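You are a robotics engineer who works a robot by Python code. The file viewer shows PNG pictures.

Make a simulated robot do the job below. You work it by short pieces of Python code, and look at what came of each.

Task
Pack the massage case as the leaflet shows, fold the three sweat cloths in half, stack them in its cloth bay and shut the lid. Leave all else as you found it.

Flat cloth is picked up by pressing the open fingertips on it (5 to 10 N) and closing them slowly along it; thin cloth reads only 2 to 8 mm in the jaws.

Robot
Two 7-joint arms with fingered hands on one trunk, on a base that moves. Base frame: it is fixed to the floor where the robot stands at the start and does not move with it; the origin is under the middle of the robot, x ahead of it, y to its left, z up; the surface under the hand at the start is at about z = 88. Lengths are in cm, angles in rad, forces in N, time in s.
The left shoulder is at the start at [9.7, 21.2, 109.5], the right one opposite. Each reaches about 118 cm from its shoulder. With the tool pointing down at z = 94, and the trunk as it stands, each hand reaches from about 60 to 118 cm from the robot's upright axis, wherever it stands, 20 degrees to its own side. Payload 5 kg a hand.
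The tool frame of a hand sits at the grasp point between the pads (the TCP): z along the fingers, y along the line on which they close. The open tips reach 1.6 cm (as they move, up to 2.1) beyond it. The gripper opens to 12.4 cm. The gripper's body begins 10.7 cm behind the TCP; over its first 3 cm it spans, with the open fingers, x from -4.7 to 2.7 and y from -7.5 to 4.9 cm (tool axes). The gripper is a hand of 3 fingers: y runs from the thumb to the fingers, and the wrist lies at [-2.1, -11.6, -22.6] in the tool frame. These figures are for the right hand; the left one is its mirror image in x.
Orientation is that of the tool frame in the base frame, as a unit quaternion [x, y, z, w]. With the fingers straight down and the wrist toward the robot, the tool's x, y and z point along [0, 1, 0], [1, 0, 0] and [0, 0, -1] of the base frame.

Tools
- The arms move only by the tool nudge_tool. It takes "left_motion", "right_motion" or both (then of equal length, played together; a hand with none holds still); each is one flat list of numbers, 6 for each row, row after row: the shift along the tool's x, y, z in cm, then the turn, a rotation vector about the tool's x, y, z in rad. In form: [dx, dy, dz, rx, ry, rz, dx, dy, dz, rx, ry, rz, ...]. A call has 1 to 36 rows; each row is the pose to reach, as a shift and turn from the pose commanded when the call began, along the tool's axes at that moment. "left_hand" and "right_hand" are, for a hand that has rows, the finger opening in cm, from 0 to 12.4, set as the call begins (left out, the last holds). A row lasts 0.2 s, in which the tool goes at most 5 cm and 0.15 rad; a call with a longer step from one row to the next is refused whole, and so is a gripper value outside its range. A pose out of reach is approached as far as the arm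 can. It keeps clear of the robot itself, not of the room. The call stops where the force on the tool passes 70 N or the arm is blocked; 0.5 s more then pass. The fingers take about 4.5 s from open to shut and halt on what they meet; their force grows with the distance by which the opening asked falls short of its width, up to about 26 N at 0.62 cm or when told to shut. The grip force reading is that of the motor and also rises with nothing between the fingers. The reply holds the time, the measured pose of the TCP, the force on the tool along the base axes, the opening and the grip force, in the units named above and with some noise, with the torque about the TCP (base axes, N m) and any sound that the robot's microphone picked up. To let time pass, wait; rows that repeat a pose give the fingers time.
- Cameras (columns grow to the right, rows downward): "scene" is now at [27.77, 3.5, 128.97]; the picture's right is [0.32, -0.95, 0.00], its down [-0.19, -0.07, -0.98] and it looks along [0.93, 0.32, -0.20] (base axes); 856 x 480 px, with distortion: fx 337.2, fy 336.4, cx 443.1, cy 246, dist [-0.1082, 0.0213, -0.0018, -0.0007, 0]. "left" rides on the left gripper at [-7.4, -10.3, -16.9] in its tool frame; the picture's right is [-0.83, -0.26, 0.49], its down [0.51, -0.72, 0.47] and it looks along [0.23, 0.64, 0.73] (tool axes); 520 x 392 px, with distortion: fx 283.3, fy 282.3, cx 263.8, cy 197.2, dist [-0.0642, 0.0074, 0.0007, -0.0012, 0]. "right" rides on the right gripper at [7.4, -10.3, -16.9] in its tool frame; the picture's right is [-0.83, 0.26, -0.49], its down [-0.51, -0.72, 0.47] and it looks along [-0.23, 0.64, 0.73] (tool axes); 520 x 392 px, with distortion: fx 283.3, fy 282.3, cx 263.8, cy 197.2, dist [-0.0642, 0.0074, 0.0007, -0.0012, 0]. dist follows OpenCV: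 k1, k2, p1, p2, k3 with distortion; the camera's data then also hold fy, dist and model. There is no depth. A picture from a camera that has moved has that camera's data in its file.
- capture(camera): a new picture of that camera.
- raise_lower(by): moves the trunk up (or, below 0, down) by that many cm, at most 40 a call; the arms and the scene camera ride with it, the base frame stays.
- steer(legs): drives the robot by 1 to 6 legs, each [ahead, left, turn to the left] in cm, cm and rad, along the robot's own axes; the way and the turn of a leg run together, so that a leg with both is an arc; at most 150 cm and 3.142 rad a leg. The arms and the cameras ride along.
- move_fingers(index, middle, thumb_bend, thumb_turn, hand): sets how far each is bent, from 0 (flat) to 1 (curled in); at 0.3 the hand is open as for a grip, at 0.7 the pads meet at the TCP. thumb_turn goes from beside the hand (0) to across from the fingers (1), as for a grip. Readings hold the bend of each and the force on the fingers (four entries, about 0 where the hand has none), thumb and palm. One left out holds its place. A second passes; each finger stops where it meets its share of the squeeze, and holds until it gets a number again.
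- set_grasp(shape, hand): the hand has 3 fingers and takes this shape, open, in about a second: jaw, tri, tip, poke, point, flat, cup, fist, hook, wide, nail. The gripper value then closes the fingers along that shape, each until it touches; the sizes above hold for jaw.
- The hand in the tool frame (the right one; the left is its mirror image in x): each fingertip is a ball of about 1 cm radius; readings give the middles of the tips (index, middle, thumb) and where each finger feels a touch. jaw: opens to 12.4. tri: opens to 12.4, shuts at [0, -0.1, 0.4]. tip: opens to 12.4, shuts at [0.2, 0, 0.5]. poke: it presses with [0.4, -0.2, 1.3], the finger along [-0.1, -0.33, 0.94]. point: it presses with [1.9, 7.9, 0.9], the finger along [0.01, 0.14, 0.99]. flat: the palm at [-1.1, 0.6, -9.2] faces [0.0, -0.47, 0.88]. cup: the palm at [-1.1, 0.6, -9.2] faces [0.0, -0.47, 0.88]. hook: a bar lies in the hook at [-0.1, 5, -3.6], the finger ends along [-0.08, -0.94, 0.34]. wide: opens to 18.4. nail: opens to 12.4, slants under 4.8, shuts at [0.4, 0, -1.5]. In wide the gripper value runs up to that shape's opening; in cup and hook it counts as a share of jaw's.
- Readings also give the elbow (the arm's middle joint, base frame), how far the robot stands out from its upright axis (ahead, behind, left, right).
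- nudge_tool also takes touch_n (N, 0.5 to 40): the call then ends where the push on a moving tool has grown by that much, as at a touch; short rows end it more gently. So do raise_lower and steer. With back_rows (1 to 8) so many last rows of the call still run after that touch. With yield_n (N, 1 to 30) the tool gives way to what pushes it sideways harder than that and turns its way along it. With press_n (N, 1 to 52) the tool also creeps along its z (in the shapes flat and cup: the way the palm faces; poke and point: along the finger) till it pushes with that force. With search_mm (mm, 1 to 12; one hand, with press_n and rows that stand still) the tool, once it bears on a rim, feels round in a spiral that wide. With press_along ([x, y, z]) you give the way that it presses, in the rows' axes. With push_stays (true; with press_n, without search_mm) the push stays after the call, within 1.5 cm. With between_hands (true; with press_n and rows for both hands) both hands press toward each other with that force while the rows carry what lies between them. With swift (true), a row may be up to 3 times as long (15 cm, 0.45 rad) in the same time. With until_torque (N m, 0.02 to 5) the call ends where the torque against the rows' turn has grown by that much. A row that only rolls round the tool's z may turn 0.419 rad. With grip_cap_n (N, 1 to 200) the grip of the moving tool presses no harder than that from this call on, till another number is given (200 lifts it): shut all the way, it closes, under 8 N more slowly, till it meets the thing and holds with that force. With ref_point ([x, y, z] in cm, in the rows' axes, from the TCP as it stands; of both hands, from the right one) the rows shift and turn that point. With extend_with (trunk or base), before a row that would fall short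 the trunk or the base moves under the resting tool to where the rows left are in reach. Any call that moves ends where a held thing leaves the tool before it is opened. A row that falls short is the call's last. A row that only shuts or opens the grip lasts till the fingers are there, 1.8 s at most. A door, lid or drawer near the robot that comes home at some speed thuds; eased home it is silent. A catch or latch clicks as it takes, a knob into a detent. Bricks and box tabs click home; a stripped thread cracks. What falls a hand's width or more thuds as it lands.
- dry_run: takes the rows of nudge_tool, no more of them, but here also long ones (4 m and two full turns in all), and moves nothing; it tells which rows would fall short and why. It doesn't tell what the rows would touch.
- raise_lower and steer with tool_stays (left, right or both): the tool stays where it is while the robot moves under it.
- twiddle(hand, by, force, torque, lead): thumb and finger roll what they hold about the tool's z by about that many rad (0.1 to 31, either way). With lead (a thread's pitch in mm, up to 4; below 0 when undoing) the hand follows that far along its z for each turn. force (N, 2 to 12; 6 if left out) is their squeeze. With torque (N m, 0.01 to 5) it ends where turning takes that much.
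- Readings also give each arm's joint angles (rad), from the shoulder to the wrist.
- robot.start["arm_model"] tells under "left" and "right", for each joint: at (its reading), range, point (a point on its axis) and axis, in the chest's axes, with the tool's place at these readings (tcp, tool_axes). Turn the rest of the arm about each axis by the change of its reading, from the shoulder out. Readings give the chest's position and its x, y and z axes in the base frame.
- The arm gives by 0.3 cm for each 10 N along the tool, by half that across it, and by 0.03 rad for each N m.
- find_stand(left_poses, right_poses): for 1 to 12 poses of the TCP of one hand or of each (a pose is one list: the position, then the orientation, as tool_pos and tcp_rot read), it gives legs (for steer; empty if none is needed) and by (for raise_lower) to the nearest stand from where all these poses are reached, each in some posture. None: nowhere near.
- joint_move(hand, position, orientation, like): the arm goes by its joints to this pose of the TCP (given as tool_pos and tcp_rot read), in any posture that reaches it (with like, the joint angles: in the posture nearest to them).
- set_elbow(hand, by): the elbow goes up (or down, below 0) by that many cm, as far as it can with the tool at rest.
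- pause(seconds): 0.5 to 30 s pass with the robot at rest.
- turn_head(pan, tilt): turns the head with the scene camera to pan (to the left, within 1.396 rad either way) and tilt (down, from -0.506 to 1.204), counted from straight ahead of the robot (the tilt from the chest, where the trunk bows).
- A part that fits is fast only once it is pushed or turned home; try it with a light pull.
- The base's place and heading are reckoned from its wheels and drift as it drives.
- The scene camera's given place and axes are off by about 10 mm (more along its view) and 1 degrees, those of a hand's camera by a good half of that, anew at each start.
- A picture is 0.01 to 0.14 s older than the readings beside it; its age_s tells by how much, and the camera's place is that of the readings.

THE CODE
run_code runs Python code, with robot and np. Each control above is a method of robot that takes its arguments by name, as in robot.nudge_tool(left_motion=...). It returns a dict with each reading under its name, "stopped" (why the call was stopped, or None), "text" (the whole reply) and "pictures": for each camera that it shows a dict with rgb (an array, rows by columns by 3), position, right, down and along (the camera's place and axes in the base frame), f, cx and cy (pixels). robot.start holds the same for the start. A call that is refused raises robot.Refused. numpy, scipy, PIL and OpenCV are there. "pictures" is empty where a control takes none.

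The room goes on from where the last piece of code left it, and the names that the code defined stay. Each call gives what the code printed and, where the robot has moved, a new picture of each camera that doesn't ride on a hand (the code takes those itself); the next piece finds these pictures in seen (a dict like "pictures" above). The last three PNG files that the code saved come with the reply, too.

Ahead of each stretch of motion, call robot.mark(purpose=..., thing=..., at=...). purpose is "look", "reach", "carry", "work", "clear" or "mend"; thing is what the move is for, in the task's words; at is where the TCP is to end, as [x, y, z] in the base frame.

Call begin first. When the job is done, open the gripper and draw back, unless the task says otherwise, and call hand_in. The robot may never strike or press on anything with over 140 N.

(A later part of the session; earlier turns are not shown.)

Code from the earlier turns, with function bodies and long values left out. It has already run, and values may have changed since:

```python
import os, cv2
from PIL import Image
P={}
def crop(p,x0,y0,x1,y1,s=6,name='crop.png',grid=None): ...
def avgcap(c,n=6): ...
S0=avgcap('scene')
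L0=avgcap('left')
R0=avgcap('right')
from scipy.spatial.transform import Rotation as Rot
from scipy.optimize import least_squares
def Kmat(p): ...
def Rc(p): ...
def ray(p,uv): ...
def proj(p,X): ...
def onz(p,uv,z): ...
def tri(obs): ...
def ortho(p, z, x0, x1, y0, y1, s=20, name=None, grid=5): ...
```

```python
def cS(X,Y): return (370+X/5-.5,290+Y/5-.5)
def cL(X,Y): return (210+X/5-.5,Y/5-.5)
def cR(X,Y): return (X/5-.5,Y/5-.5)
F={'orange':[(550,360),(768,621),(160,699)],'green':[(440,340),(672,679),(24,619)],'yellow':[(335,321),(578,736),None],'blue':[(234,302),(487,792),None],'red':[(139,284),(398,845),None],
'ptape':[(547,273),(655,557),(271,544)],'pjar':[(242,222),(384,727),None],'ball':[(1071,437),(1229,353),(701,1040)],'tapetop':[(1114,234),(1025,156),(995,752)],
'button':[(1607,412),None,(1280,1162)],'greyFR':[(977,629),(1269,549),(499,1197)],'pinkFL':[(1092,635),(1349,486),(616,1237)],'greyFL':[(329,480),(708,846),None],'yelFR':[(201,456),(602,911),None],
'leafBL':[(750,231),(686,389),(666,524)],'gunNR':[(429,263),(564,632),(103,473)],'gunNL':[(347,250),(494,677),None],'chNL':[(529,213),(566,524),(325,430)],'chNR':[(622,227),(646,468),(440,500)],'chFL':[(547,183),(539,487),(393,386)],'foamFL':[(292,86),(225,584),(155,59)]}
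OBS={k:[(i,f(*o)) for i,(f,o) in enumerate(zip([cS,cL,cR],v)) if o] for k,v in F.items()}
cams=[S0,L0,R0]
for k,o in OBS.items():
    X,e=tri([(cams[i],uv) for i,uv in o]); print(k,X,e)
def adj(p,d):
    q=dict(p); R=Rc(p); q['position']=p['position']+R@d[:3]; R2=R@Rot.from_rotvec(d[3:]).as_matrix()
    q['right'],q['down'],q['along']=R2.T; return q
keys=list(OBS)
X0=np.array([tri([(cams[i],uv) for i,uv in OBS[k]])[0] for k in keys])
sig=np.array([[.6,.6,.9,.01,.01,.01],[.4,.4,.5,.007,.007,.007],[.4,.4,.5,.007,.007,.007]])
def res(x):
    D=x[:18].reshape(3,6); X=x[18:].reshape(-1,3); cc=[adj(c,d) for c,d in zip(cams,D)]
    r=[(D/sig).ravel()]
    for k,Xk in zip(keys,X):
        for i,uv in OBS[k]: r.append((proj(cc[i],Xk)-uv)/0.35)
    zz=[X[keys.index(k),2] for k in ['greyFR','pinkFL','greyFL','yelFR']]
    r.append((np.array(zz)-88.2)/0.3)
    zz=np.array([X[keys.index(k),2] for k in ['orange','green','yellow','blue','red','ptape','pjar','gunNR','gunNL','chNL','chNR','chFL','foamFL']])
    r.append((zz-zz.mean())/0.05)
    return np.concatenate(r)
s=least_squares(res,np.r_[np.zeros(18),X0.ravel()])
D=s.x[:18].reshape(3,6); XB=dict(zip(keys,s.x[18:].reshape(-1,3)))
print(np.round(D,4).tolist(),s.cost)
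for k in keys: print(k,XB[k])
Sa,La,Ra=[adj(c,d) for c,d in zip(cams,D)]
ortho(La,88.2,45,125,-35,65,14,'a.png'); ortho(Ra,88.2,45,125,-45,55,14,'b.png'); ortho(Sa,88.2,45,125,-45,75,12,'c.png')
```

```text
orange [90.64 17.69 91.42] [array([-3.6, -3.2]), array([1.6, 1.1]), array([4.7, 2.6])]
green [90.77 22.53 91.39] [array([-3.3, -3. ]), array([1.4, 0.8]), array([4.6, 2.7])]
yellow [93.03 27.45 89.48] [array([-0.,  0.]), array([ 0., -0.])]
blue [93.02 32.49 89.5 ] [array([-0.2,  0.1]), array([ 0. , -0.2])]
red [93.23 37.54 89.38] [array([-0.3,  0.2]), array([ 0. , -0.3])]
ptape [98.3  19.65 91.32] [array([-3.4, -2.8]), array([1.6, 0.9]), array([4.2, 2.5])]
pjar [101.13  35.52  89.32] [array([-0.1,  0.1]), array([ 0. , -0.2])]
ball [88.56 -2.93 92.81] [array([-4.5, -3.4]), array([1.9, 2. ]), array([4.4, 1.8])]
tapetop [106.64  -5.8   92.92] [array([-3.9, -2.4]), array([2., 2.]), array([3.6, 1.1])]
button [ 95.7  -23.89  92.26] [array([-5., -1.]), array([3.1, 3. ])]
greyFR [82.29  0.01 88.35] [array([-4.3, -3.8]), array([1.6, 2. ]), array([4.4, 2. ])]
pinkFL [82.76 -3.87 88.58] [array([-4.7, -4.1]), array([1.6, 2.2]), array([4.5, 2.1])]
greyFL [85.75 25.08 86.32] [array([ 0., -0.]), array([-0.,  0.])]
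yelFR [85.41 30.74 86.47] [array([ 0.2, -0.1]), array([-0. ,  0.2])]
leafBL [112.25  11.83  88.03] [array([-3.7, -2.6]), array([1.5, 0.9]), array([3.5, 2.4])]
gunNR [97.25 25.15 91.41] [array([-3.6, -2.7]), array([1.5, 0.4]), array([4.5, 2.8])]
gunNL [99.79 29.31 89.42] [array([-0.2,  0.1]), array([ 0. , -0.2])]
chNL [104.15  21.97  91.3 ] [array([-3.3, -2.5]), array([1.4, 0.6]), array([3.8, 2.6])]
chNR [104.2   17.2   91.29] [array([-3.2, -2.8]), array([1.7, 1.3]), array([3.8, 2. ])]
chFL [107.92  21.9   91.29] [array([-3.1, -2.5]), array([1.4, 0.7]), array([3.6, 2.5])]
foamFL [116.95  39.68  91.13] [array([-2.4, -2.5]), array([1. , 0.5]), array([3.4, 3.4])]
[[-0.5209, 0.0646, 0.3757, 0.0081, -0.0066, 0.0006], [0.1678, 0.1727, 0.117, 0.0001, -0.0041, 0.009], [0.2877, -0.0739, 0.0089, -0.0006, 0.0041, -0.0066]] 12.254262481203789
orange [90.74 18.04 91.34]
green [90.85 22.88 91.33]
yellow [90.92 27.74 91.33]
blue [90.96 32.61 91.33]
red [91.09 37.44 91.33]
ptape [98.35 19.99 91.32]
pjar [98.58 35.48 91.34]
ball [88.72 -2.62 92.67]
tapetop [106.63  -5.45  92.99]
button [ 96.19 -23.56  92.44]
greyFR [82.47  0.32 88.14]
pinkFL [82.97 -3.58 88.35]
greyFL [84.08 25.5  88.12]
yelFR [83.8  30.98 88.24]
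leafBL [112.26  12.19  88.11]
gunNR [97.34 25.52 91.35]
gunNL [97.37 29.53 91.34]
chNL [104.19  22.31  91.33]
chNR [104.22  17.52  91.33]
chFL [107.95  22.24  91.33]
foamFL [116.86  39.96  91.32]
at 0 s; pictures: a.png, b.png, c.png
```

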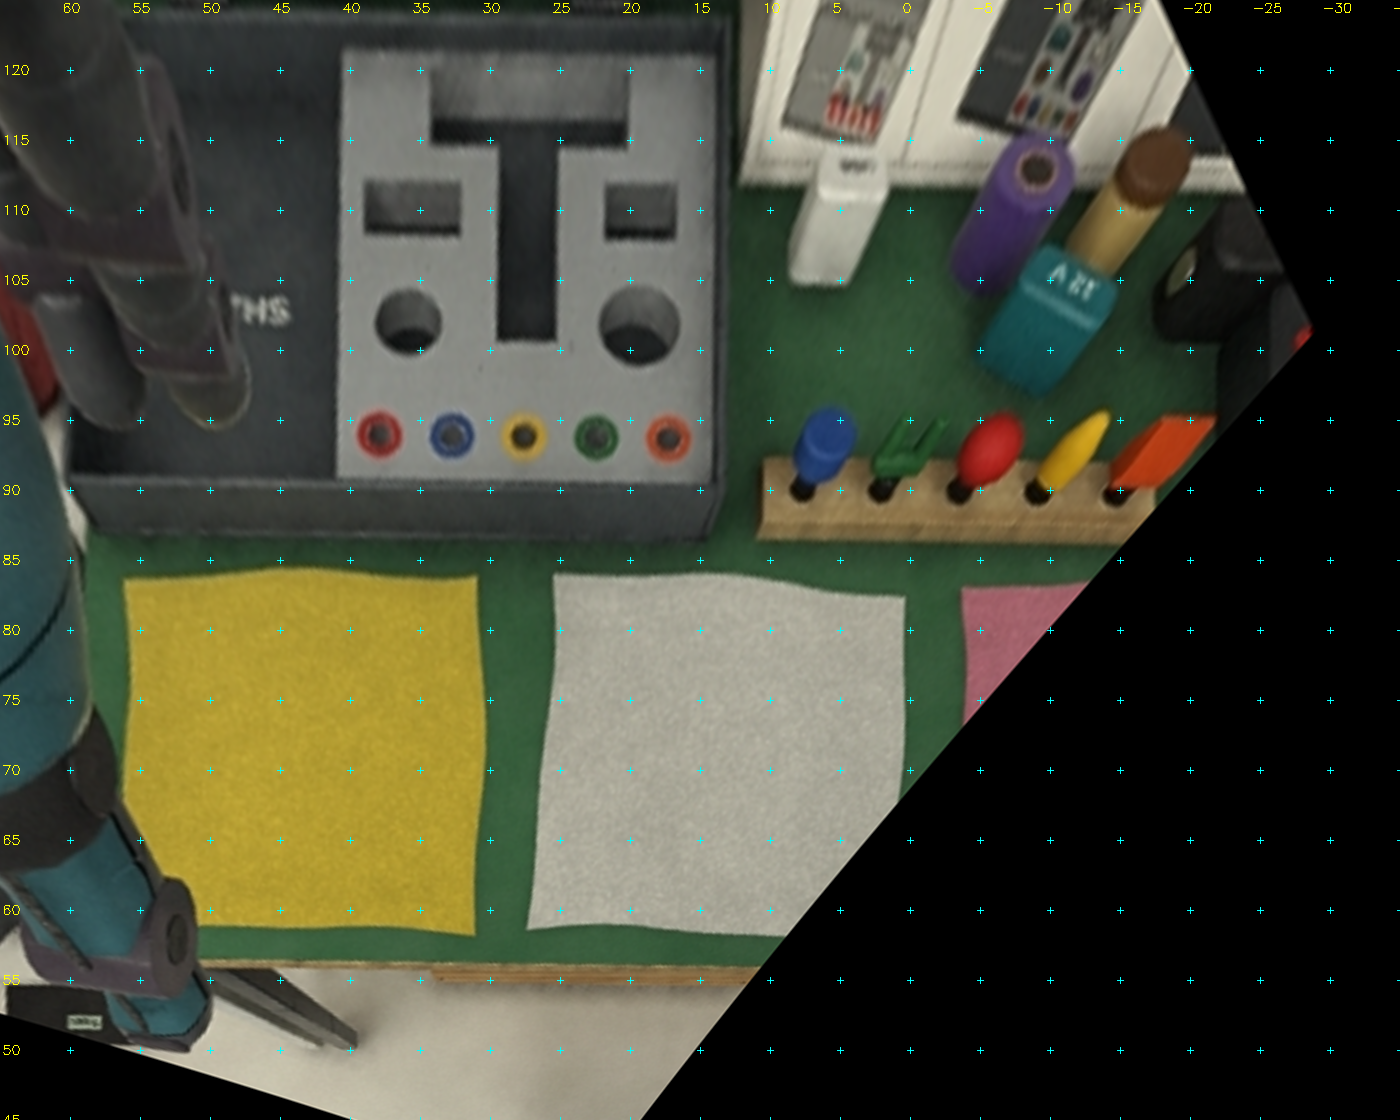

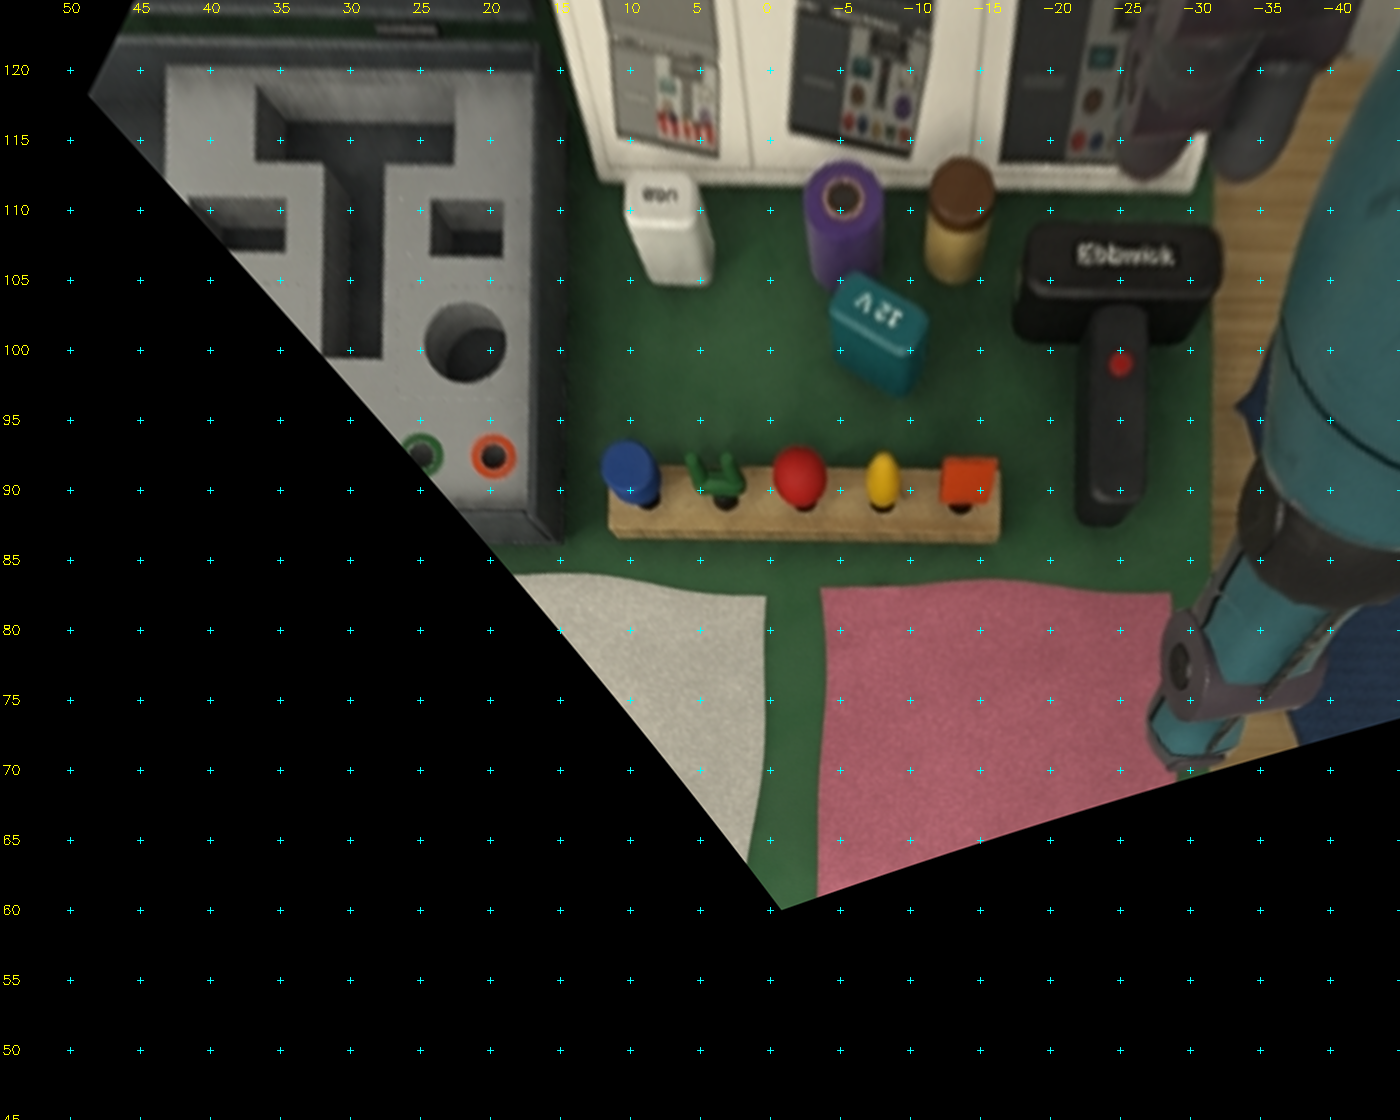

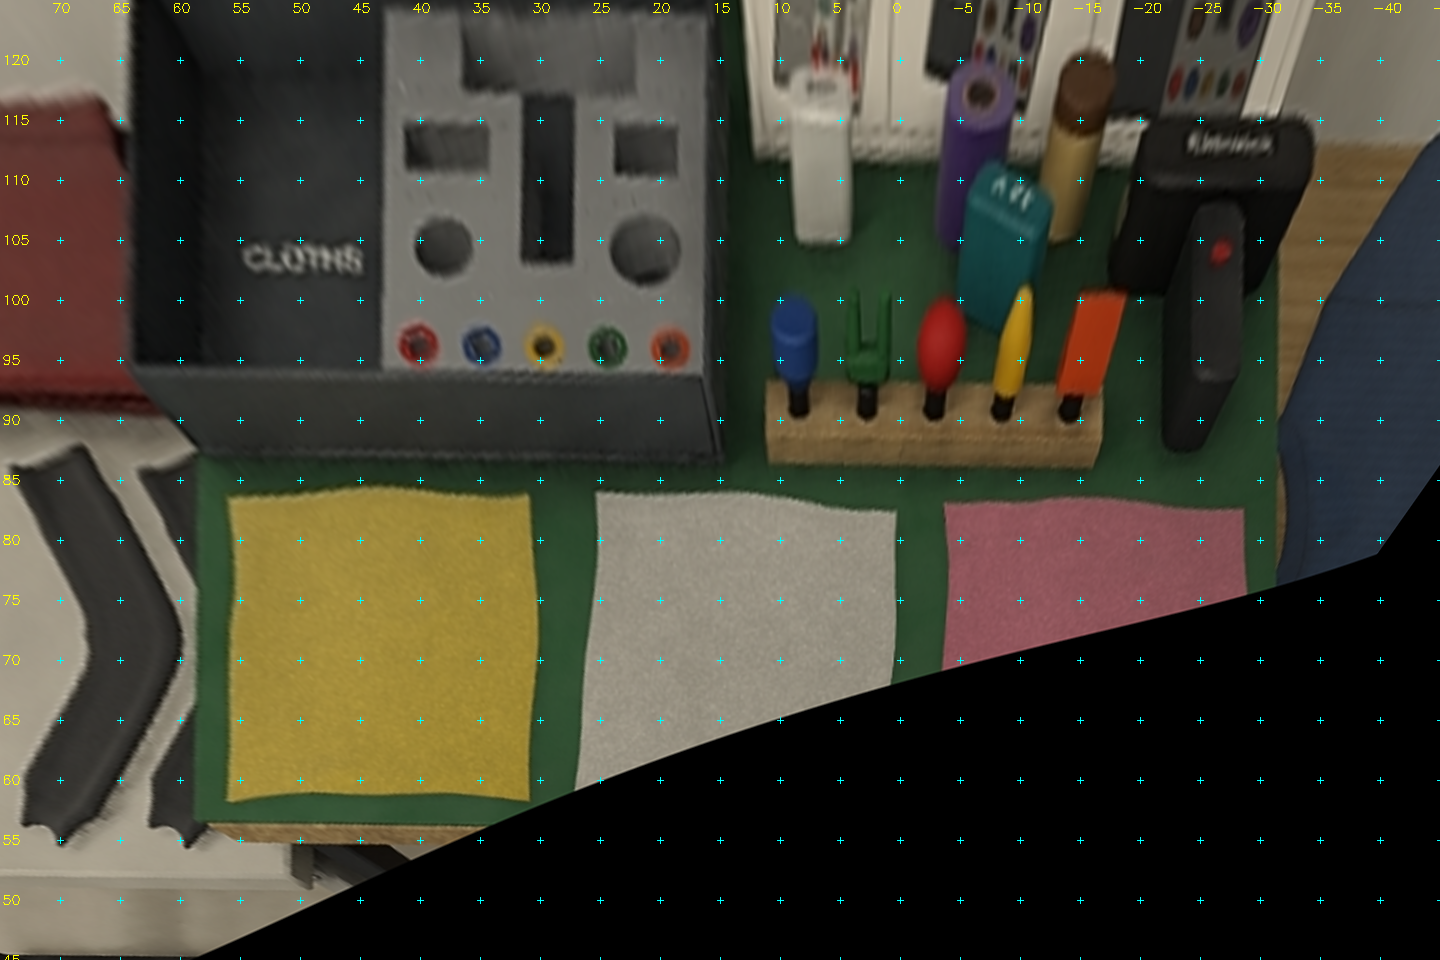

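```python
AM=robot.start['arm_model']
def fk_chest(h,q,full=False):
    m=AM[h]; R=np.eye(3); t=np.zeros(3); pts=[]; axs=[]
    for i in range(7):
        a=np.array(m['axis'][i]); a=a/np.linalg.norm(a); p=np.array(m['point'][i])
        pts.append(R@p+t); axs.append(R@a)
        Ri=Rot.from_rotvec(a*(q[i]-m['at'][i])).as_matrix()
        t=R@(p-Ri@p)+t; R=R@Ri
    P_=R@np.array(m['tcp'])+t; T=R@np.array(m['tool_axes']).T
    return (P_,T,np.array(pts),np.array(axs)) if full else (P_,T)
st=robot.start
CH0=(np.array(st['chest position']),np.array(st['chest axes']).T)
def fk(h,q,ch=None):
    ch=ch or CH0; p,T=fk_chest(h,q); return ch[0]+ch[1]@p, ch[1]@T
for h in ['left','right']:
    print(fk(h,st[h+'_joint angles']))
def ik(h,pos,T,q0,ch=None,it=100):
    ch=ch or CH0; pc=ch[1].T@(np.array(pos)-ch[0]); Tc=ch[1].T@T
    lo,hi=np.array(AM[h]['range']).T; q=np.array(q0,float)
    for _ in range(it):
        p,Tt,pts,axs=fk_chest(h,q,True)
        e=np.r_[(pc-p)/30,Rot.from_matrix(Tc@Tt.T).as_rotvec()]
        if np.linalg.norm(e)<1e-4: break
        J=np.r_[np.cross(axs,p-pts).T/30,axs.T]
        W=np.ones(7)
        for _k in range(3):
            Jw=J*W; dq=W*(Jw.T@np.linalg.solve(Jw@Jw.T+1e-3*np.eye(6),e))
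            bad=((q<=lo+0.03+1e-6)&(dq<0))|((q>=hi-0.03-1e-6)&(dq>0))
            if not bad.any(): break
            W[bad]=0
        n=np.abs(dq).max(); dq*=min(1,0.2/max(n,1e-9)); q=np.clip(q+dq,lo+0.03,hi-0.03)
    return q,np.linalg.norm(e[:3])*30,np.linalg.norm(e[3:])
def Tdown(yaw,pitch=0,roll=0):
    # yaw (deg): direction of tool y about +z; pitch>0: tips point forward (along tool y)
    T0=np.array([[0,1,0],[1,0,0],[0,0,-1.]]).T
    return Rot.from_euler('z',yaw,degrees=True).as_matrix()@T0@Rot.from_euler('x',-pitch,degrees=True).as_matrix()@Rot.from_euler('y',roll,degrees=True).as_matrix()
def chest_at(bx,by,bh=0):
    Rz=Rot.from_euler('z',bh,degrees=True).as_matrix(); return (Rz@CH0[0]+[bx,by,0],Rz@CH0[1])
tg={'gunP':([98,-23.5,92.5],90),'gunD':([108,27.5,93],90),'chP':([106.3,6.2,93],0),'chD':([106,20,93],0),'batP':([99.7,-7.3,93],-28),'batD':([106,35.5,93],0),'jarP':([107,-13,93],0),'jarD':([98.5,35.5,93],0),'hP':([88.7,-13.5,93],0),'hD':([91,37.4,93],0)}
for b in [(0,0),(8,5),(12,10),(15,15),(15,22)]:
    print('base',b)
    for k,(p,y) in tg.items():
        q,e,er=ik('right',p,Tdown(y),st['right_joint angles'],chest_at(*b)); print('  ',k,q,round(e,2),round(er,3))
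```

```text
(array([ 55.03,  37.66, 123.48]), array([[-0.01,  1.  , -0.  ],
       [ 1.  ,  0.01, -0.01],
       [-0.01, -0.  , -1.  ]]))
(array([ 75.56, -15.17, 121.29]), array([[ 0.01,  1.  , -0.01],
       [ 1.  , -0.01,  0.  ],
       [ 0.  , -0.01, -1.  ]]))
base (0, 0)
   gunP [ 2.18  0.33 -1.18  0.39  1.85 -1.66 -1.46] 0.0 0.0
   gunD [ 2.16 -0.25 -1.13  0.26  1.68 -1.3  -1.12] 14.39 0.05
   chP [ 2.22  0.05 -1.44  0.7   1.08 -1.17  0.72] 0.0 0.0
   chD [ 2.25 -0.29 -1.47  0.26  1.12 -1.1   0.65] 3.34 0.031
   batP [ 2.23  0.34 -1.5   1.16  0.95 -1.49  1.31] 0.0 0.0
   batD [ 2.23 -0.37 -1.49  0.37  1.03 -1.03  0.88] 6.27 0.139
   jarP [ 2.19  0.35 -1.4   0.89  1.12 -1.15  0.58] 0.0 0.0
   jarD [ 2.24 -0.37 -1.46  0.47  1.   -1.18  0.95] 2.72 0.057
   hP [ 2.18  0.7  -1.42  1.65  1.04 -1.33  0.98] 0.0 0.0
   hD [ 2.28 -0.37 -1.57  0.64  1.08 -1.28  1.08] 0.17 0.005
base (8, 5)
   gunP [ 2.08  0.66 -1.16  0.97  1.92 -1.6  -1.23] 0.0 0.0
   gunD [ 2.23 -0.31 -1.13  0.06  1.75 -1.38 -1.24] 5.49 0.021
   chP [ 2.21  0.32 -1.45  1.21  1.03 -1.28  0.93] 0.0 0.0
   chD [ 2.23  0.06 -1.48  1.    1.02 -1.29  0.99] 0.0 0.0
   batP [ 2.23  0.54 -1.5   1.51  0.96 -1.58  1.42] 0.0 0.0
   batD [ 2.26 -0.37 -1.51  0.42  1.09 -1.2   0.87] 0.0 0.0
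   jarP [ 2.18  0.6  -1.4   1.29  1.09 -1.22  0.73] 0.0 0.0
   jarD [ 2.25 -0.17 -1.52  0.94  1.01 -1.36  1.16] 0.0 0.0
   hP [ 2.17  0.88 -1.4   1.89  1.05 -1.37  1.03] 0.0 0.0
   hD [ 2.27 -0.13 -1.53  1.18  1.   -1.46  1.33] 0.0 0.0
base (12, 10)
   gunP [ 2.05  0.79 -1.15  1.1   1.95 -1.6  -1.22] 0.0 0.0
   gunD [ 2.22 -0.2  -1.16  0.23  1.78 -1.42 -1.18] 0.36 0.003
   chP [ 2.2   0.46 -1.45  1.41  1.03 -1.32  0.98] 0.0 0.0
   chD [ 2.22  0.22 -1.48  1.26  1.01 -1.35  1.08] 0.0 0.0
   batP [ 2.23  0.68 -1.49  1.66  0.96 -1.59  1.43] 0.0 0.0
   batD [ 2.24 -0.1  -1.5   0.93  1.01 -1.33  1.08] 0.0 0.0
   jarP [ 2.16  0.73 -1.39  1.44  1.1  -1.23  0.74] 0.0 0.0
   jarD [ 2.25 -0.01 -1.52  1.24  1.   -1.43  1.27] 0.0 0.0
   hP [ 2.15  1.02 -1.38  2.    1.07 -1.36  1.  ] 0.0 0.0
   hD [ 2.27  0.01 -1.53  1.43  1.   -1.52  1.42] 0.0 0.0
base (15, 15)
   gunP [ 2.03  0.89 -1.15  1.16  1.98 -1.62 -1.26] 0.0 0.0
   gunD [ 2.14  0.08 -1.2   0.74  1.78 -1.38 -0.95] 0.0 0.0
   chP [ 2.19  0.59 -1.44  1.54  1.03 -1.33  0.99] 0.0 0.0
   chD [ 2.22  0.35 -1.47  1.44  1.   -1.38  1.11] 0.0 0.0
   batP [ 2.22  0.8  -1.48  1.76  0.97 -1.59  1.42] 0.0 0.0
   batD [ 2.24  0.05 -1.51  1.19  1.   -1.38  1.17] 0.0 0.0
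   jarP [ 2.15  0.85 -1.38  1.53  1.12 -1.23  0.72] 0.0 0.0
   jarD [ 2.25  0.12 -1.52  1.44  0.99 -1.48  1.33] 0.0 0.0
   hP [ 2.14  1.14 -1.37  2.06  1.11 -1.32  0.95] 0.0 0.0
   hD [ 2.27  0.12 -1.53  1.61  1.   -1.57  1.48] 0.0 0.0
base (15, 22)
   gunP [ 2.05  0.91 -1.15  1.03  1.98 -1.7  -1.38] 0.0 0.0
   gunD [ 2.12  0.2  -1.2   0.84  1.8  -1.41 -0.96] 0.0 0.0
   chP [ 2.18  0.69 -1.42  1.57  1.06 -1.3   0.9 ] 0.0 0.0
   chD [ 2.2   0.48 -1.46  1.51  1.01 -1.36  1.06] 0.0 0.0
   batP [ 2.2   0.9  -1.46  1.76  0.97 -1.53  1.32] 0.0 0.0
   batD [ 2.23  0.19 -1.49  1.32  1.   -1.38  1.16] 0.0 0.0
   jarP [ 2.14  0.92 -1.36  1.48  1.17 -1.19  0.6 ] 0.0 0.0
   jarD [ 2.24  0.26 -1.5   1.56  0.99 -1.48  1.31] 0.0 0.0
   hP [ 2.12  1.25 -1.35  2.02  1.16 -1.25  0.81] 0.0 0.0
   hD [ 2.25  0.27 -1.51  1.74  1.   -1.57  1.46] 0.0 0.0
at 0 s; pictures: none, as the robot has not moved
```

```python
crop(R0,120,100,300,290,8,'a.png',10)
crop(S0,505,315,725,425,8,'b.png',10)
crop(S0,290,175,540,400,6,'c.png',10)
```

```text
at 0 s; pictures: a.png, b.png, c.png
```

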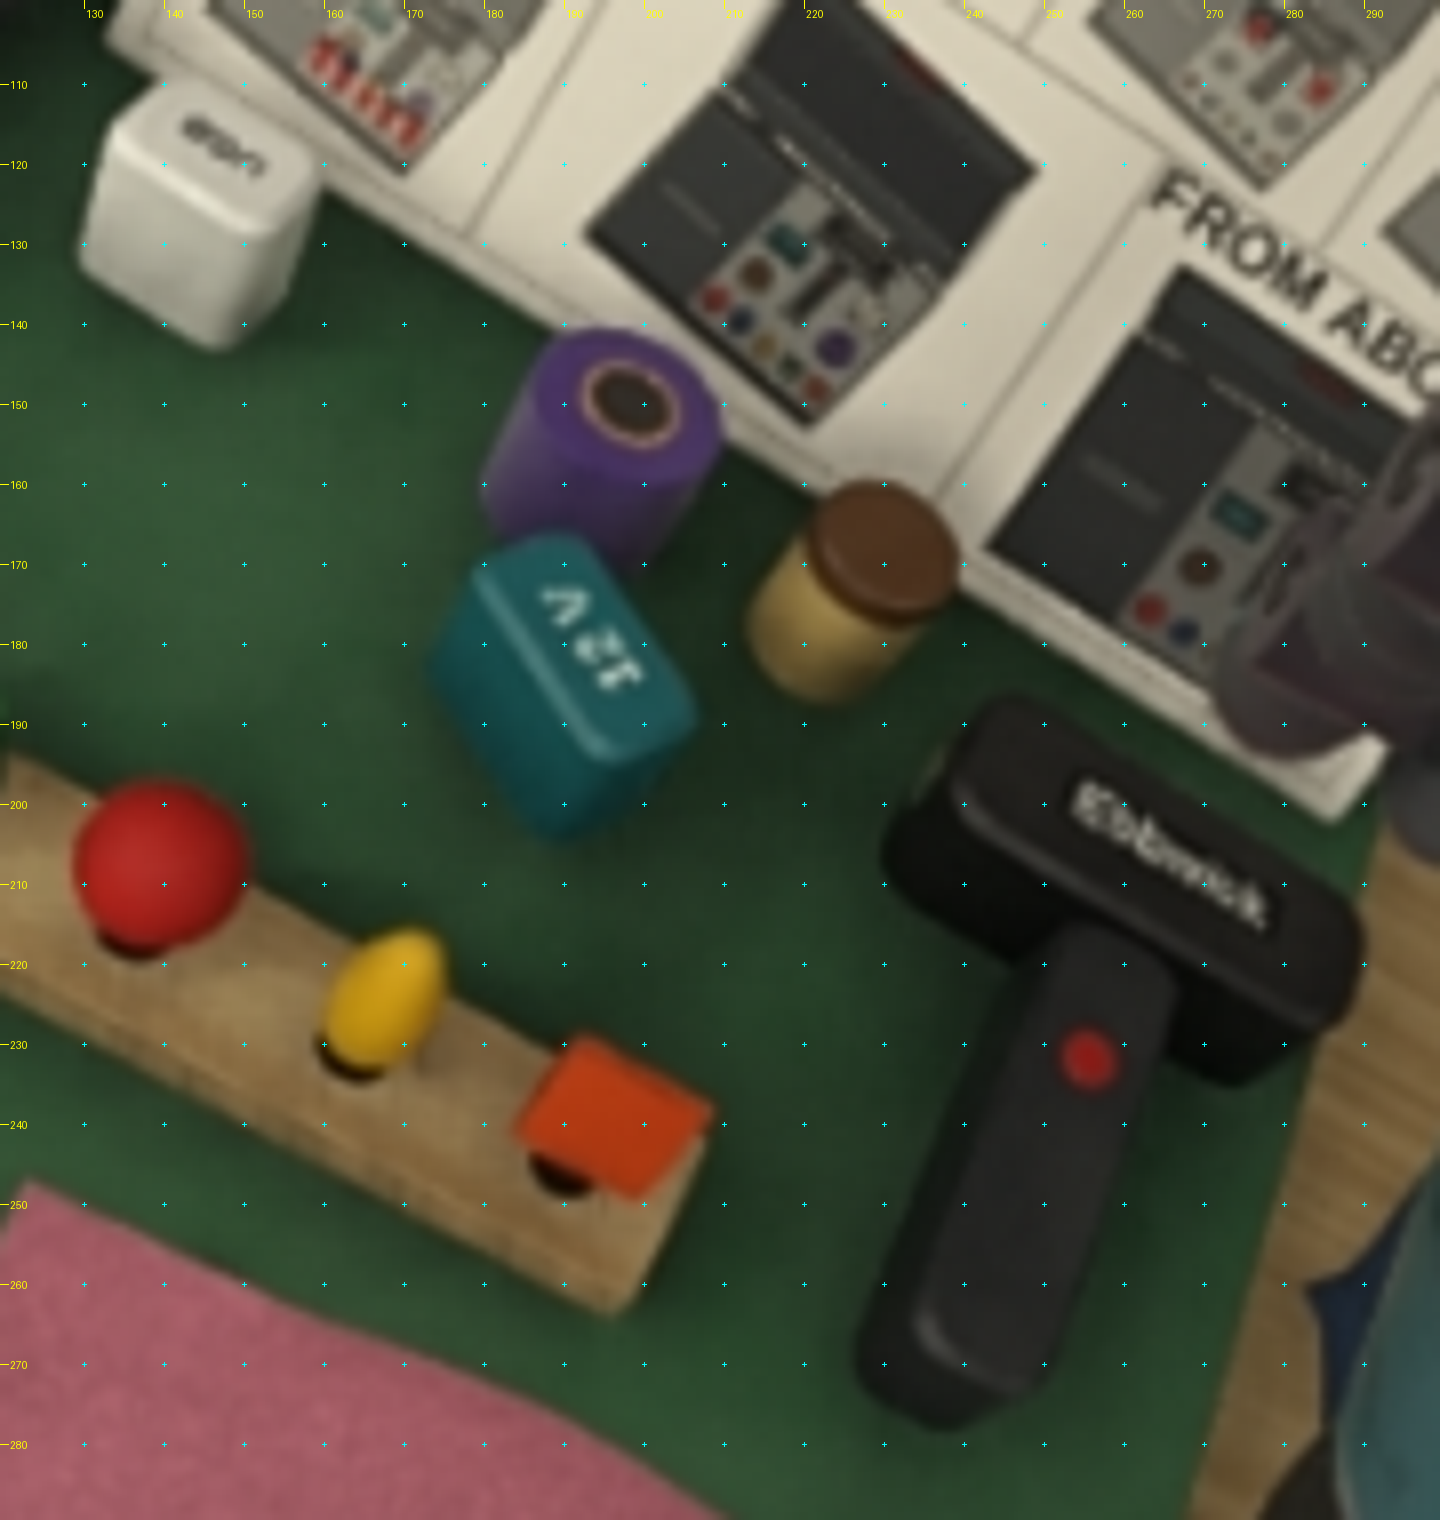

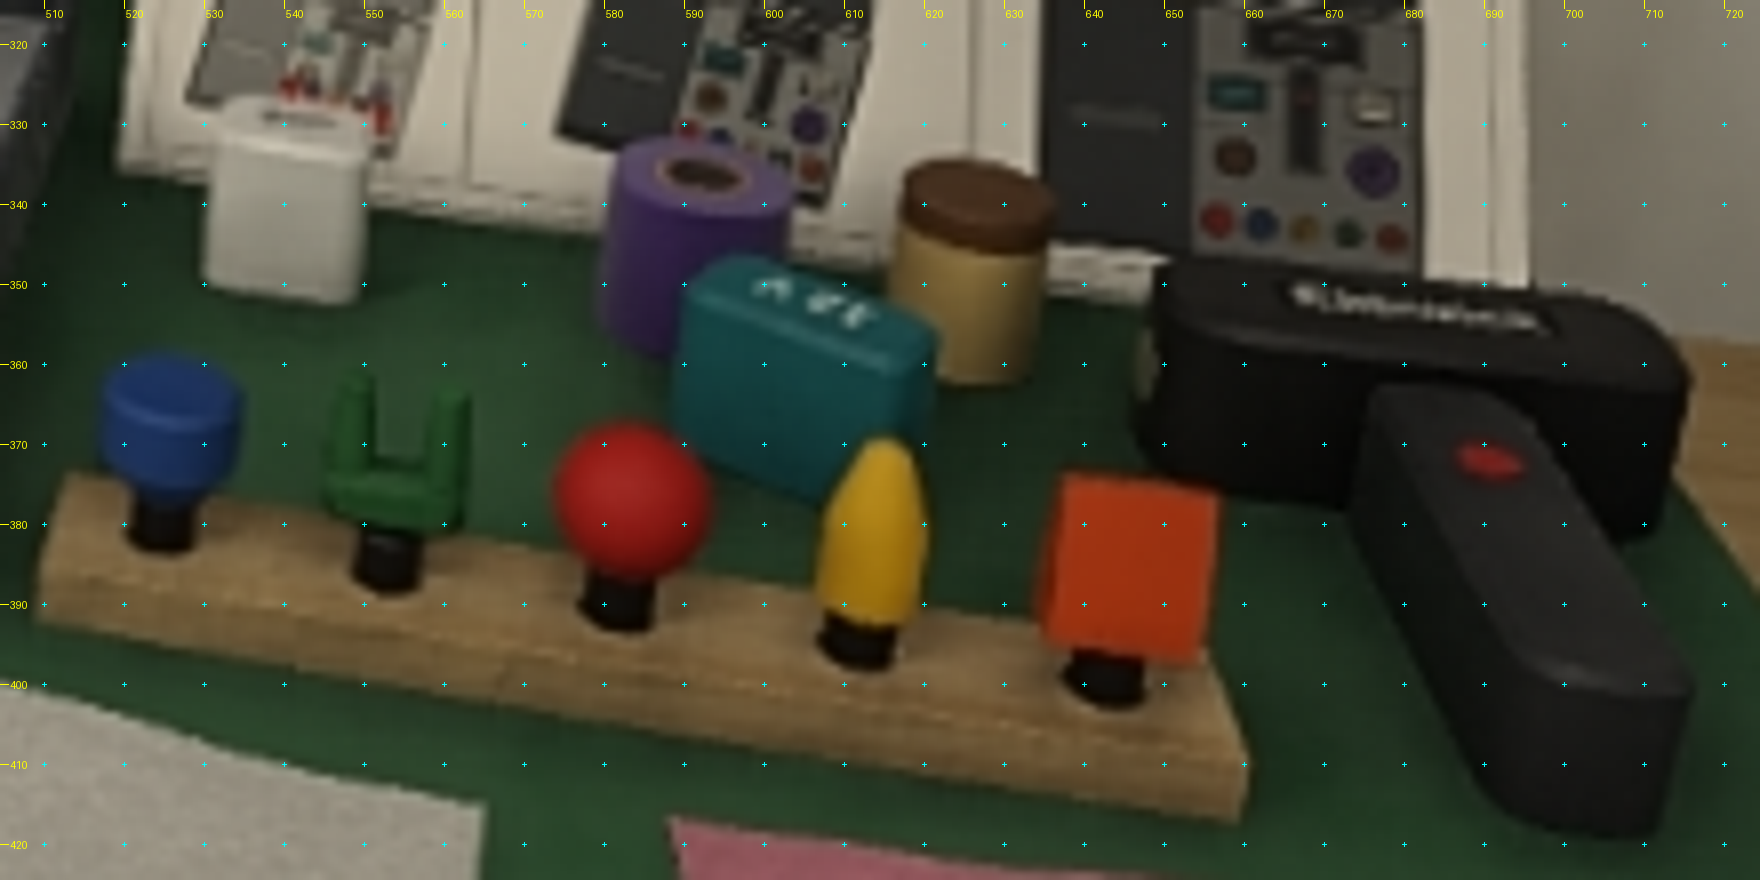

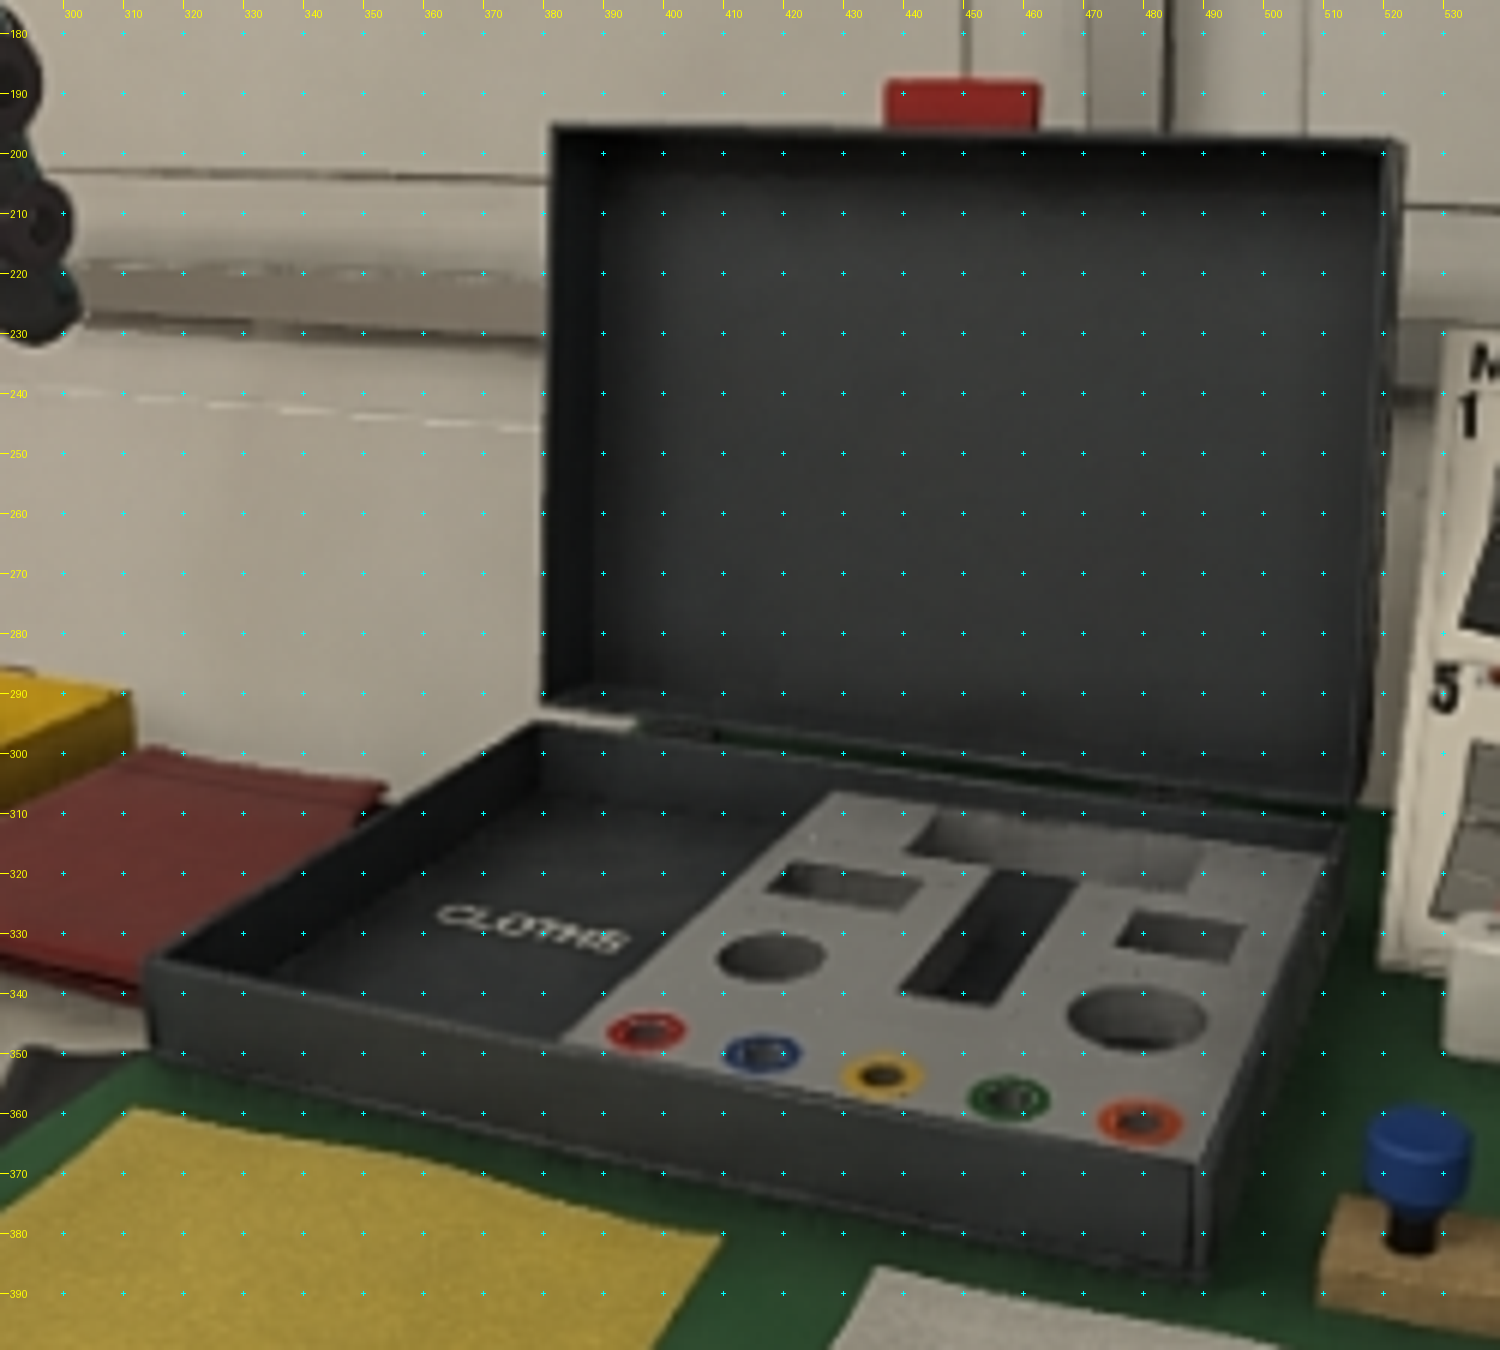

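```python
def rrect(cx,cy,lx,ly,yaw,r,z,n=5):
    pts=[]
    for (sx,sy,a0) in [(1,1,0),(-1,1,90),(-1,-1,180),(1,-1,270)]:
        for a in np.radians(np.linspace(a0,a0+90,n)):
            pts.append([sx*(lx/2-r)+r*np.cos(a),sy*(ly/2-r)+r*np.sin(a)])
    pts=np.array(pts); c,s=np.cos(np.radians(yaw)),np.sin(np.radians(yaw))
    pts=pts@np.array([[c,s],[-s,c]])+[cx,cy]; pts=np.r_[pts,pts[:1]]
    return np.c_[pts,np.full(len(pts),z)]
def circ(cx,cy,r,z,n=33):
    a=np.linspace(0,2*np.pi,n); return np.c_[cx+r*np.cos(a),cy+r*np.sin(a),np.full(n,z)]
def over(p,curves,box,s=8,name='a.png',gain=1.0,gam=1.0,ret=False):
    x0,y0,x1,y1=[int(v) for v in box]; H,W=p['rgb'].shape[:2]; x0=max(x0,0);y0=max(y0,0);x1=min(x1,W);y1=min(y1,H)
    a=np.clip(255*gain*(p['rgb'][y0:y1,x0:x1]/255.)**gam,0,255).astype(np.uint8)
    im=np.array(Image.fromarray(a).resize(((x1-x0)*s,(y1-y0)*s),Image.BICUBIC))
    for c in curves:
        uv=(np.atleast_2d(proj(p,c))-[x0,y0]+.5)*s-.5
        if len(uv)==1: cv2.drawMarker(im,tuple(np.round(uv[0]).astype(int)),(0,255,0),cv2.MARKER_CROSS,9,1)
        else: cv2.polylines(im,[np.round(uv*16).astype(np.int32)],False,(0,255,255),1,cv2.LINE_AA,4)
    for x in range((x0//10+1)*10,x1,10):
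        X=int((x-x0+.5)*s); cv2.line(im,(X,0),(X,6),(255,255,0)); cv2.putText(im,str(x),(X-10,17),0,0.35,(255,255,0))
    for y in range((y0//10+1)*10,y1,10):
        Y=int((y-y0+.5)*s); cv2.line(im,(0,Y),(6,Y),(255,255,0)); cv2.putText(im,str(y),(8,Y+4),0,0.35,(255,255,0))
    if name: Image.fromarray(im).save(name)
    if ret: return im
def a_(X,Y): return (120+X/8-.5,100+Y/8-.5)
def b_(X,Y): return (505+X/8-.5,315+Y/8-.5)
for n,o in {'usb':[(Ra,a_(225,148)),(Sa,b_(298,119)),(La,cL(811,293))],'12v':[(Ra,a_(594,640)),(Sa,b_(814,304)),(La,cL(1169,181))],'jar':[(Ra,a_(886,546)),(Sa,b_(978,192)),(La,cL(1164,57))],'txt':[(Ra,a_(1170,855)),(Sa,b_(1415,308))],'bulletTop':[(Ra,a_(424,940)),(Sa,b_(886,443)),(La,cL(1357,230))],'wedgeL':[(Ra,a_(583,1035)),(Sa,b_(1062,473)),(La,cL(1443,174))],'wedgeR':[(Ra,a_(715,1108)),(Sa,b_(1220,489)),(La,cL(1523,131))],
  'bluetop':[(Ra,cR(399,850)),(Sa,b_(173,389)),(La,cL(987,485))],'forkL':[(Ra,cR(526,912)),(Sa,b_(357,382)),(La,cL(1078,406))],'forkR':[(Ra,cR(589,946)),(Sa,b_(452,392)),(La,cL(1130,378))],'rackNL':[(Ra,cR(276,919)),(Sa,b_(38,577)),(La,cL(972,607))],'rackNR':[(Ra,a_(617,1297)),(Sa,b_(1250,765))]}.items():
    print(n,*tri(o))
Z=88.2
M=[rrect(103.1,-23.6,5,13,0,1.3,Z),rrect(103.1,-23.6,5,13,0,1.3,93.6),rrect(94,-23.6,13,3.5,0,1.2,Z),rrect(94,-23.6,13,3.5,0,1.2,92.4),
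 rrect(106.4,6.3,3.2,4.3,0,.7,Z),rrect(106.4,6.3,3.2,4.3,0,.7,93.1),rrect(99.7,-7.6,3,6,-30,.7,Z),rrect(99.7,-7.6,3,6,-30,.7,92.8),circ(106.63,-5.45,2.5,Z),circ(106.63,-5.45,2.5,93),circ(106.9,-13,2,Z),circ(106.9,-13,2.05,93.3)]
over(Ra,M,(120,100,300,290),7,'a.png',1,0.7); over(Sa,M,(505,315,725,425),8,'b.png',1,0.7)
c_=lambda X,Y:(290+X/6-.5,175+Y/6-.5)
print('lid top left',tri([(Sa,c_(552,124)),(La,(123.5,57.5))]))
print('case NL top',tri([(Sa,c_(142,957)),(La,cL(55,1105))]))
print('case FR top',tri([(Sa,c_(1352,820)),(La,cL(585,310)),(Ra,cR(697,372))]))
print('case NR top',tri([(Sa,c_(1207,1166)),(La,cL(878,607)),(Ra,cR(150,803))]))
print('leaf TL',tri([(Sa,(530.3,229.5)),(Ra,(187,-0.5))]))
print('leaf TR',tri([(Sa,(691.5,237)),(Ra,(366.5,100))]))
```

```text
usb [106.6    6.32  93.19] [array([-0.1, -0.2]), array([-0.1,  0.3]), array([ 0.1, -0.2])]
12v [99.39 -7.8  92.93] [array([-0.1, -0.3]), array([0.1, 0. ]), array([0.1, 0.1])]
jar [106.71 -13.03  93.37] [array([ 0. , -0.3]), array([-0. ,  0.1]), array([0.2, 0. ])]
txt [102.67 -23.57  93.19] [array([0., 0.]), array([-0., -0.])]
bulletTop [88.75 -8.05 95.  ] [array([-0.4,  0.6]), array([0.5, 0.1]), array([-0.7, -0.2])]
wedgeL [ 88.75 -11.88  94.88] [array([-0.1, -0. ]), array([ 0.5, -0.4]), array([-0.2,  0.5])]
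wedgeR [ 88.61 -15.12  94.94] [array([-0.1,  0.5]), array([-0. ,  0.1]), array([-0.4, -0.3])]
bluetop [88.86  8.29 93.65] [array([-0.2,  0.6]), array([-0.2,  0.4]), array([-0.4, -0.7])]
forkL [88.8   3.93 94.61] [array([-0.2, -0.5]), array([0. , 0.4]), array([ 0.3, -0.2])]
forkR [88.71  1.74 94.68] [array([-0.4, -0.1]), array([-0.1,  0.7]), array([-0. , -0.7])]
rackNL [86.67 10.96 89.53] [array([0.4, 0.7]), array([ 0.3, -1. ]), array([-0.3,  0.8])]
rackNR [ 86.09 -15.89  89.71] [array([0.5, 0.5]), array([-0.8, -0.2])]
lid top left (array([120.59,  56.66, 124.25]), [array([ 0.1, -0.1]), array([0. , 0.2])])
case NL top (array([86.91, 57.71, 92.85]), [array([ 0.4, -0.2]), array([-0.1,  0.4])])
case FR top (array([116.96,  14.38,  92.86]), [array([-0.6,  0.6]), array([ 0.6, -0.4]), array([ 0.2, -0.8])])
case NR top (array([86.62, 14.81, 92.8 ]), [array([ 0.1, -1. ]), array([-0.2,  0.7]), array([0.6, 0.8])])
leaf TL (array([114.08,   9.65, 115.55]), [array([5.1, 4.1]), array([ -5.2, -10.7])])
leaf TR (array([124.33, -29.54, 115.18]), [array([0.5, 0. ]), array([-0.4, -0.3])])
at 0 s; pictures: a.png, b.png
```

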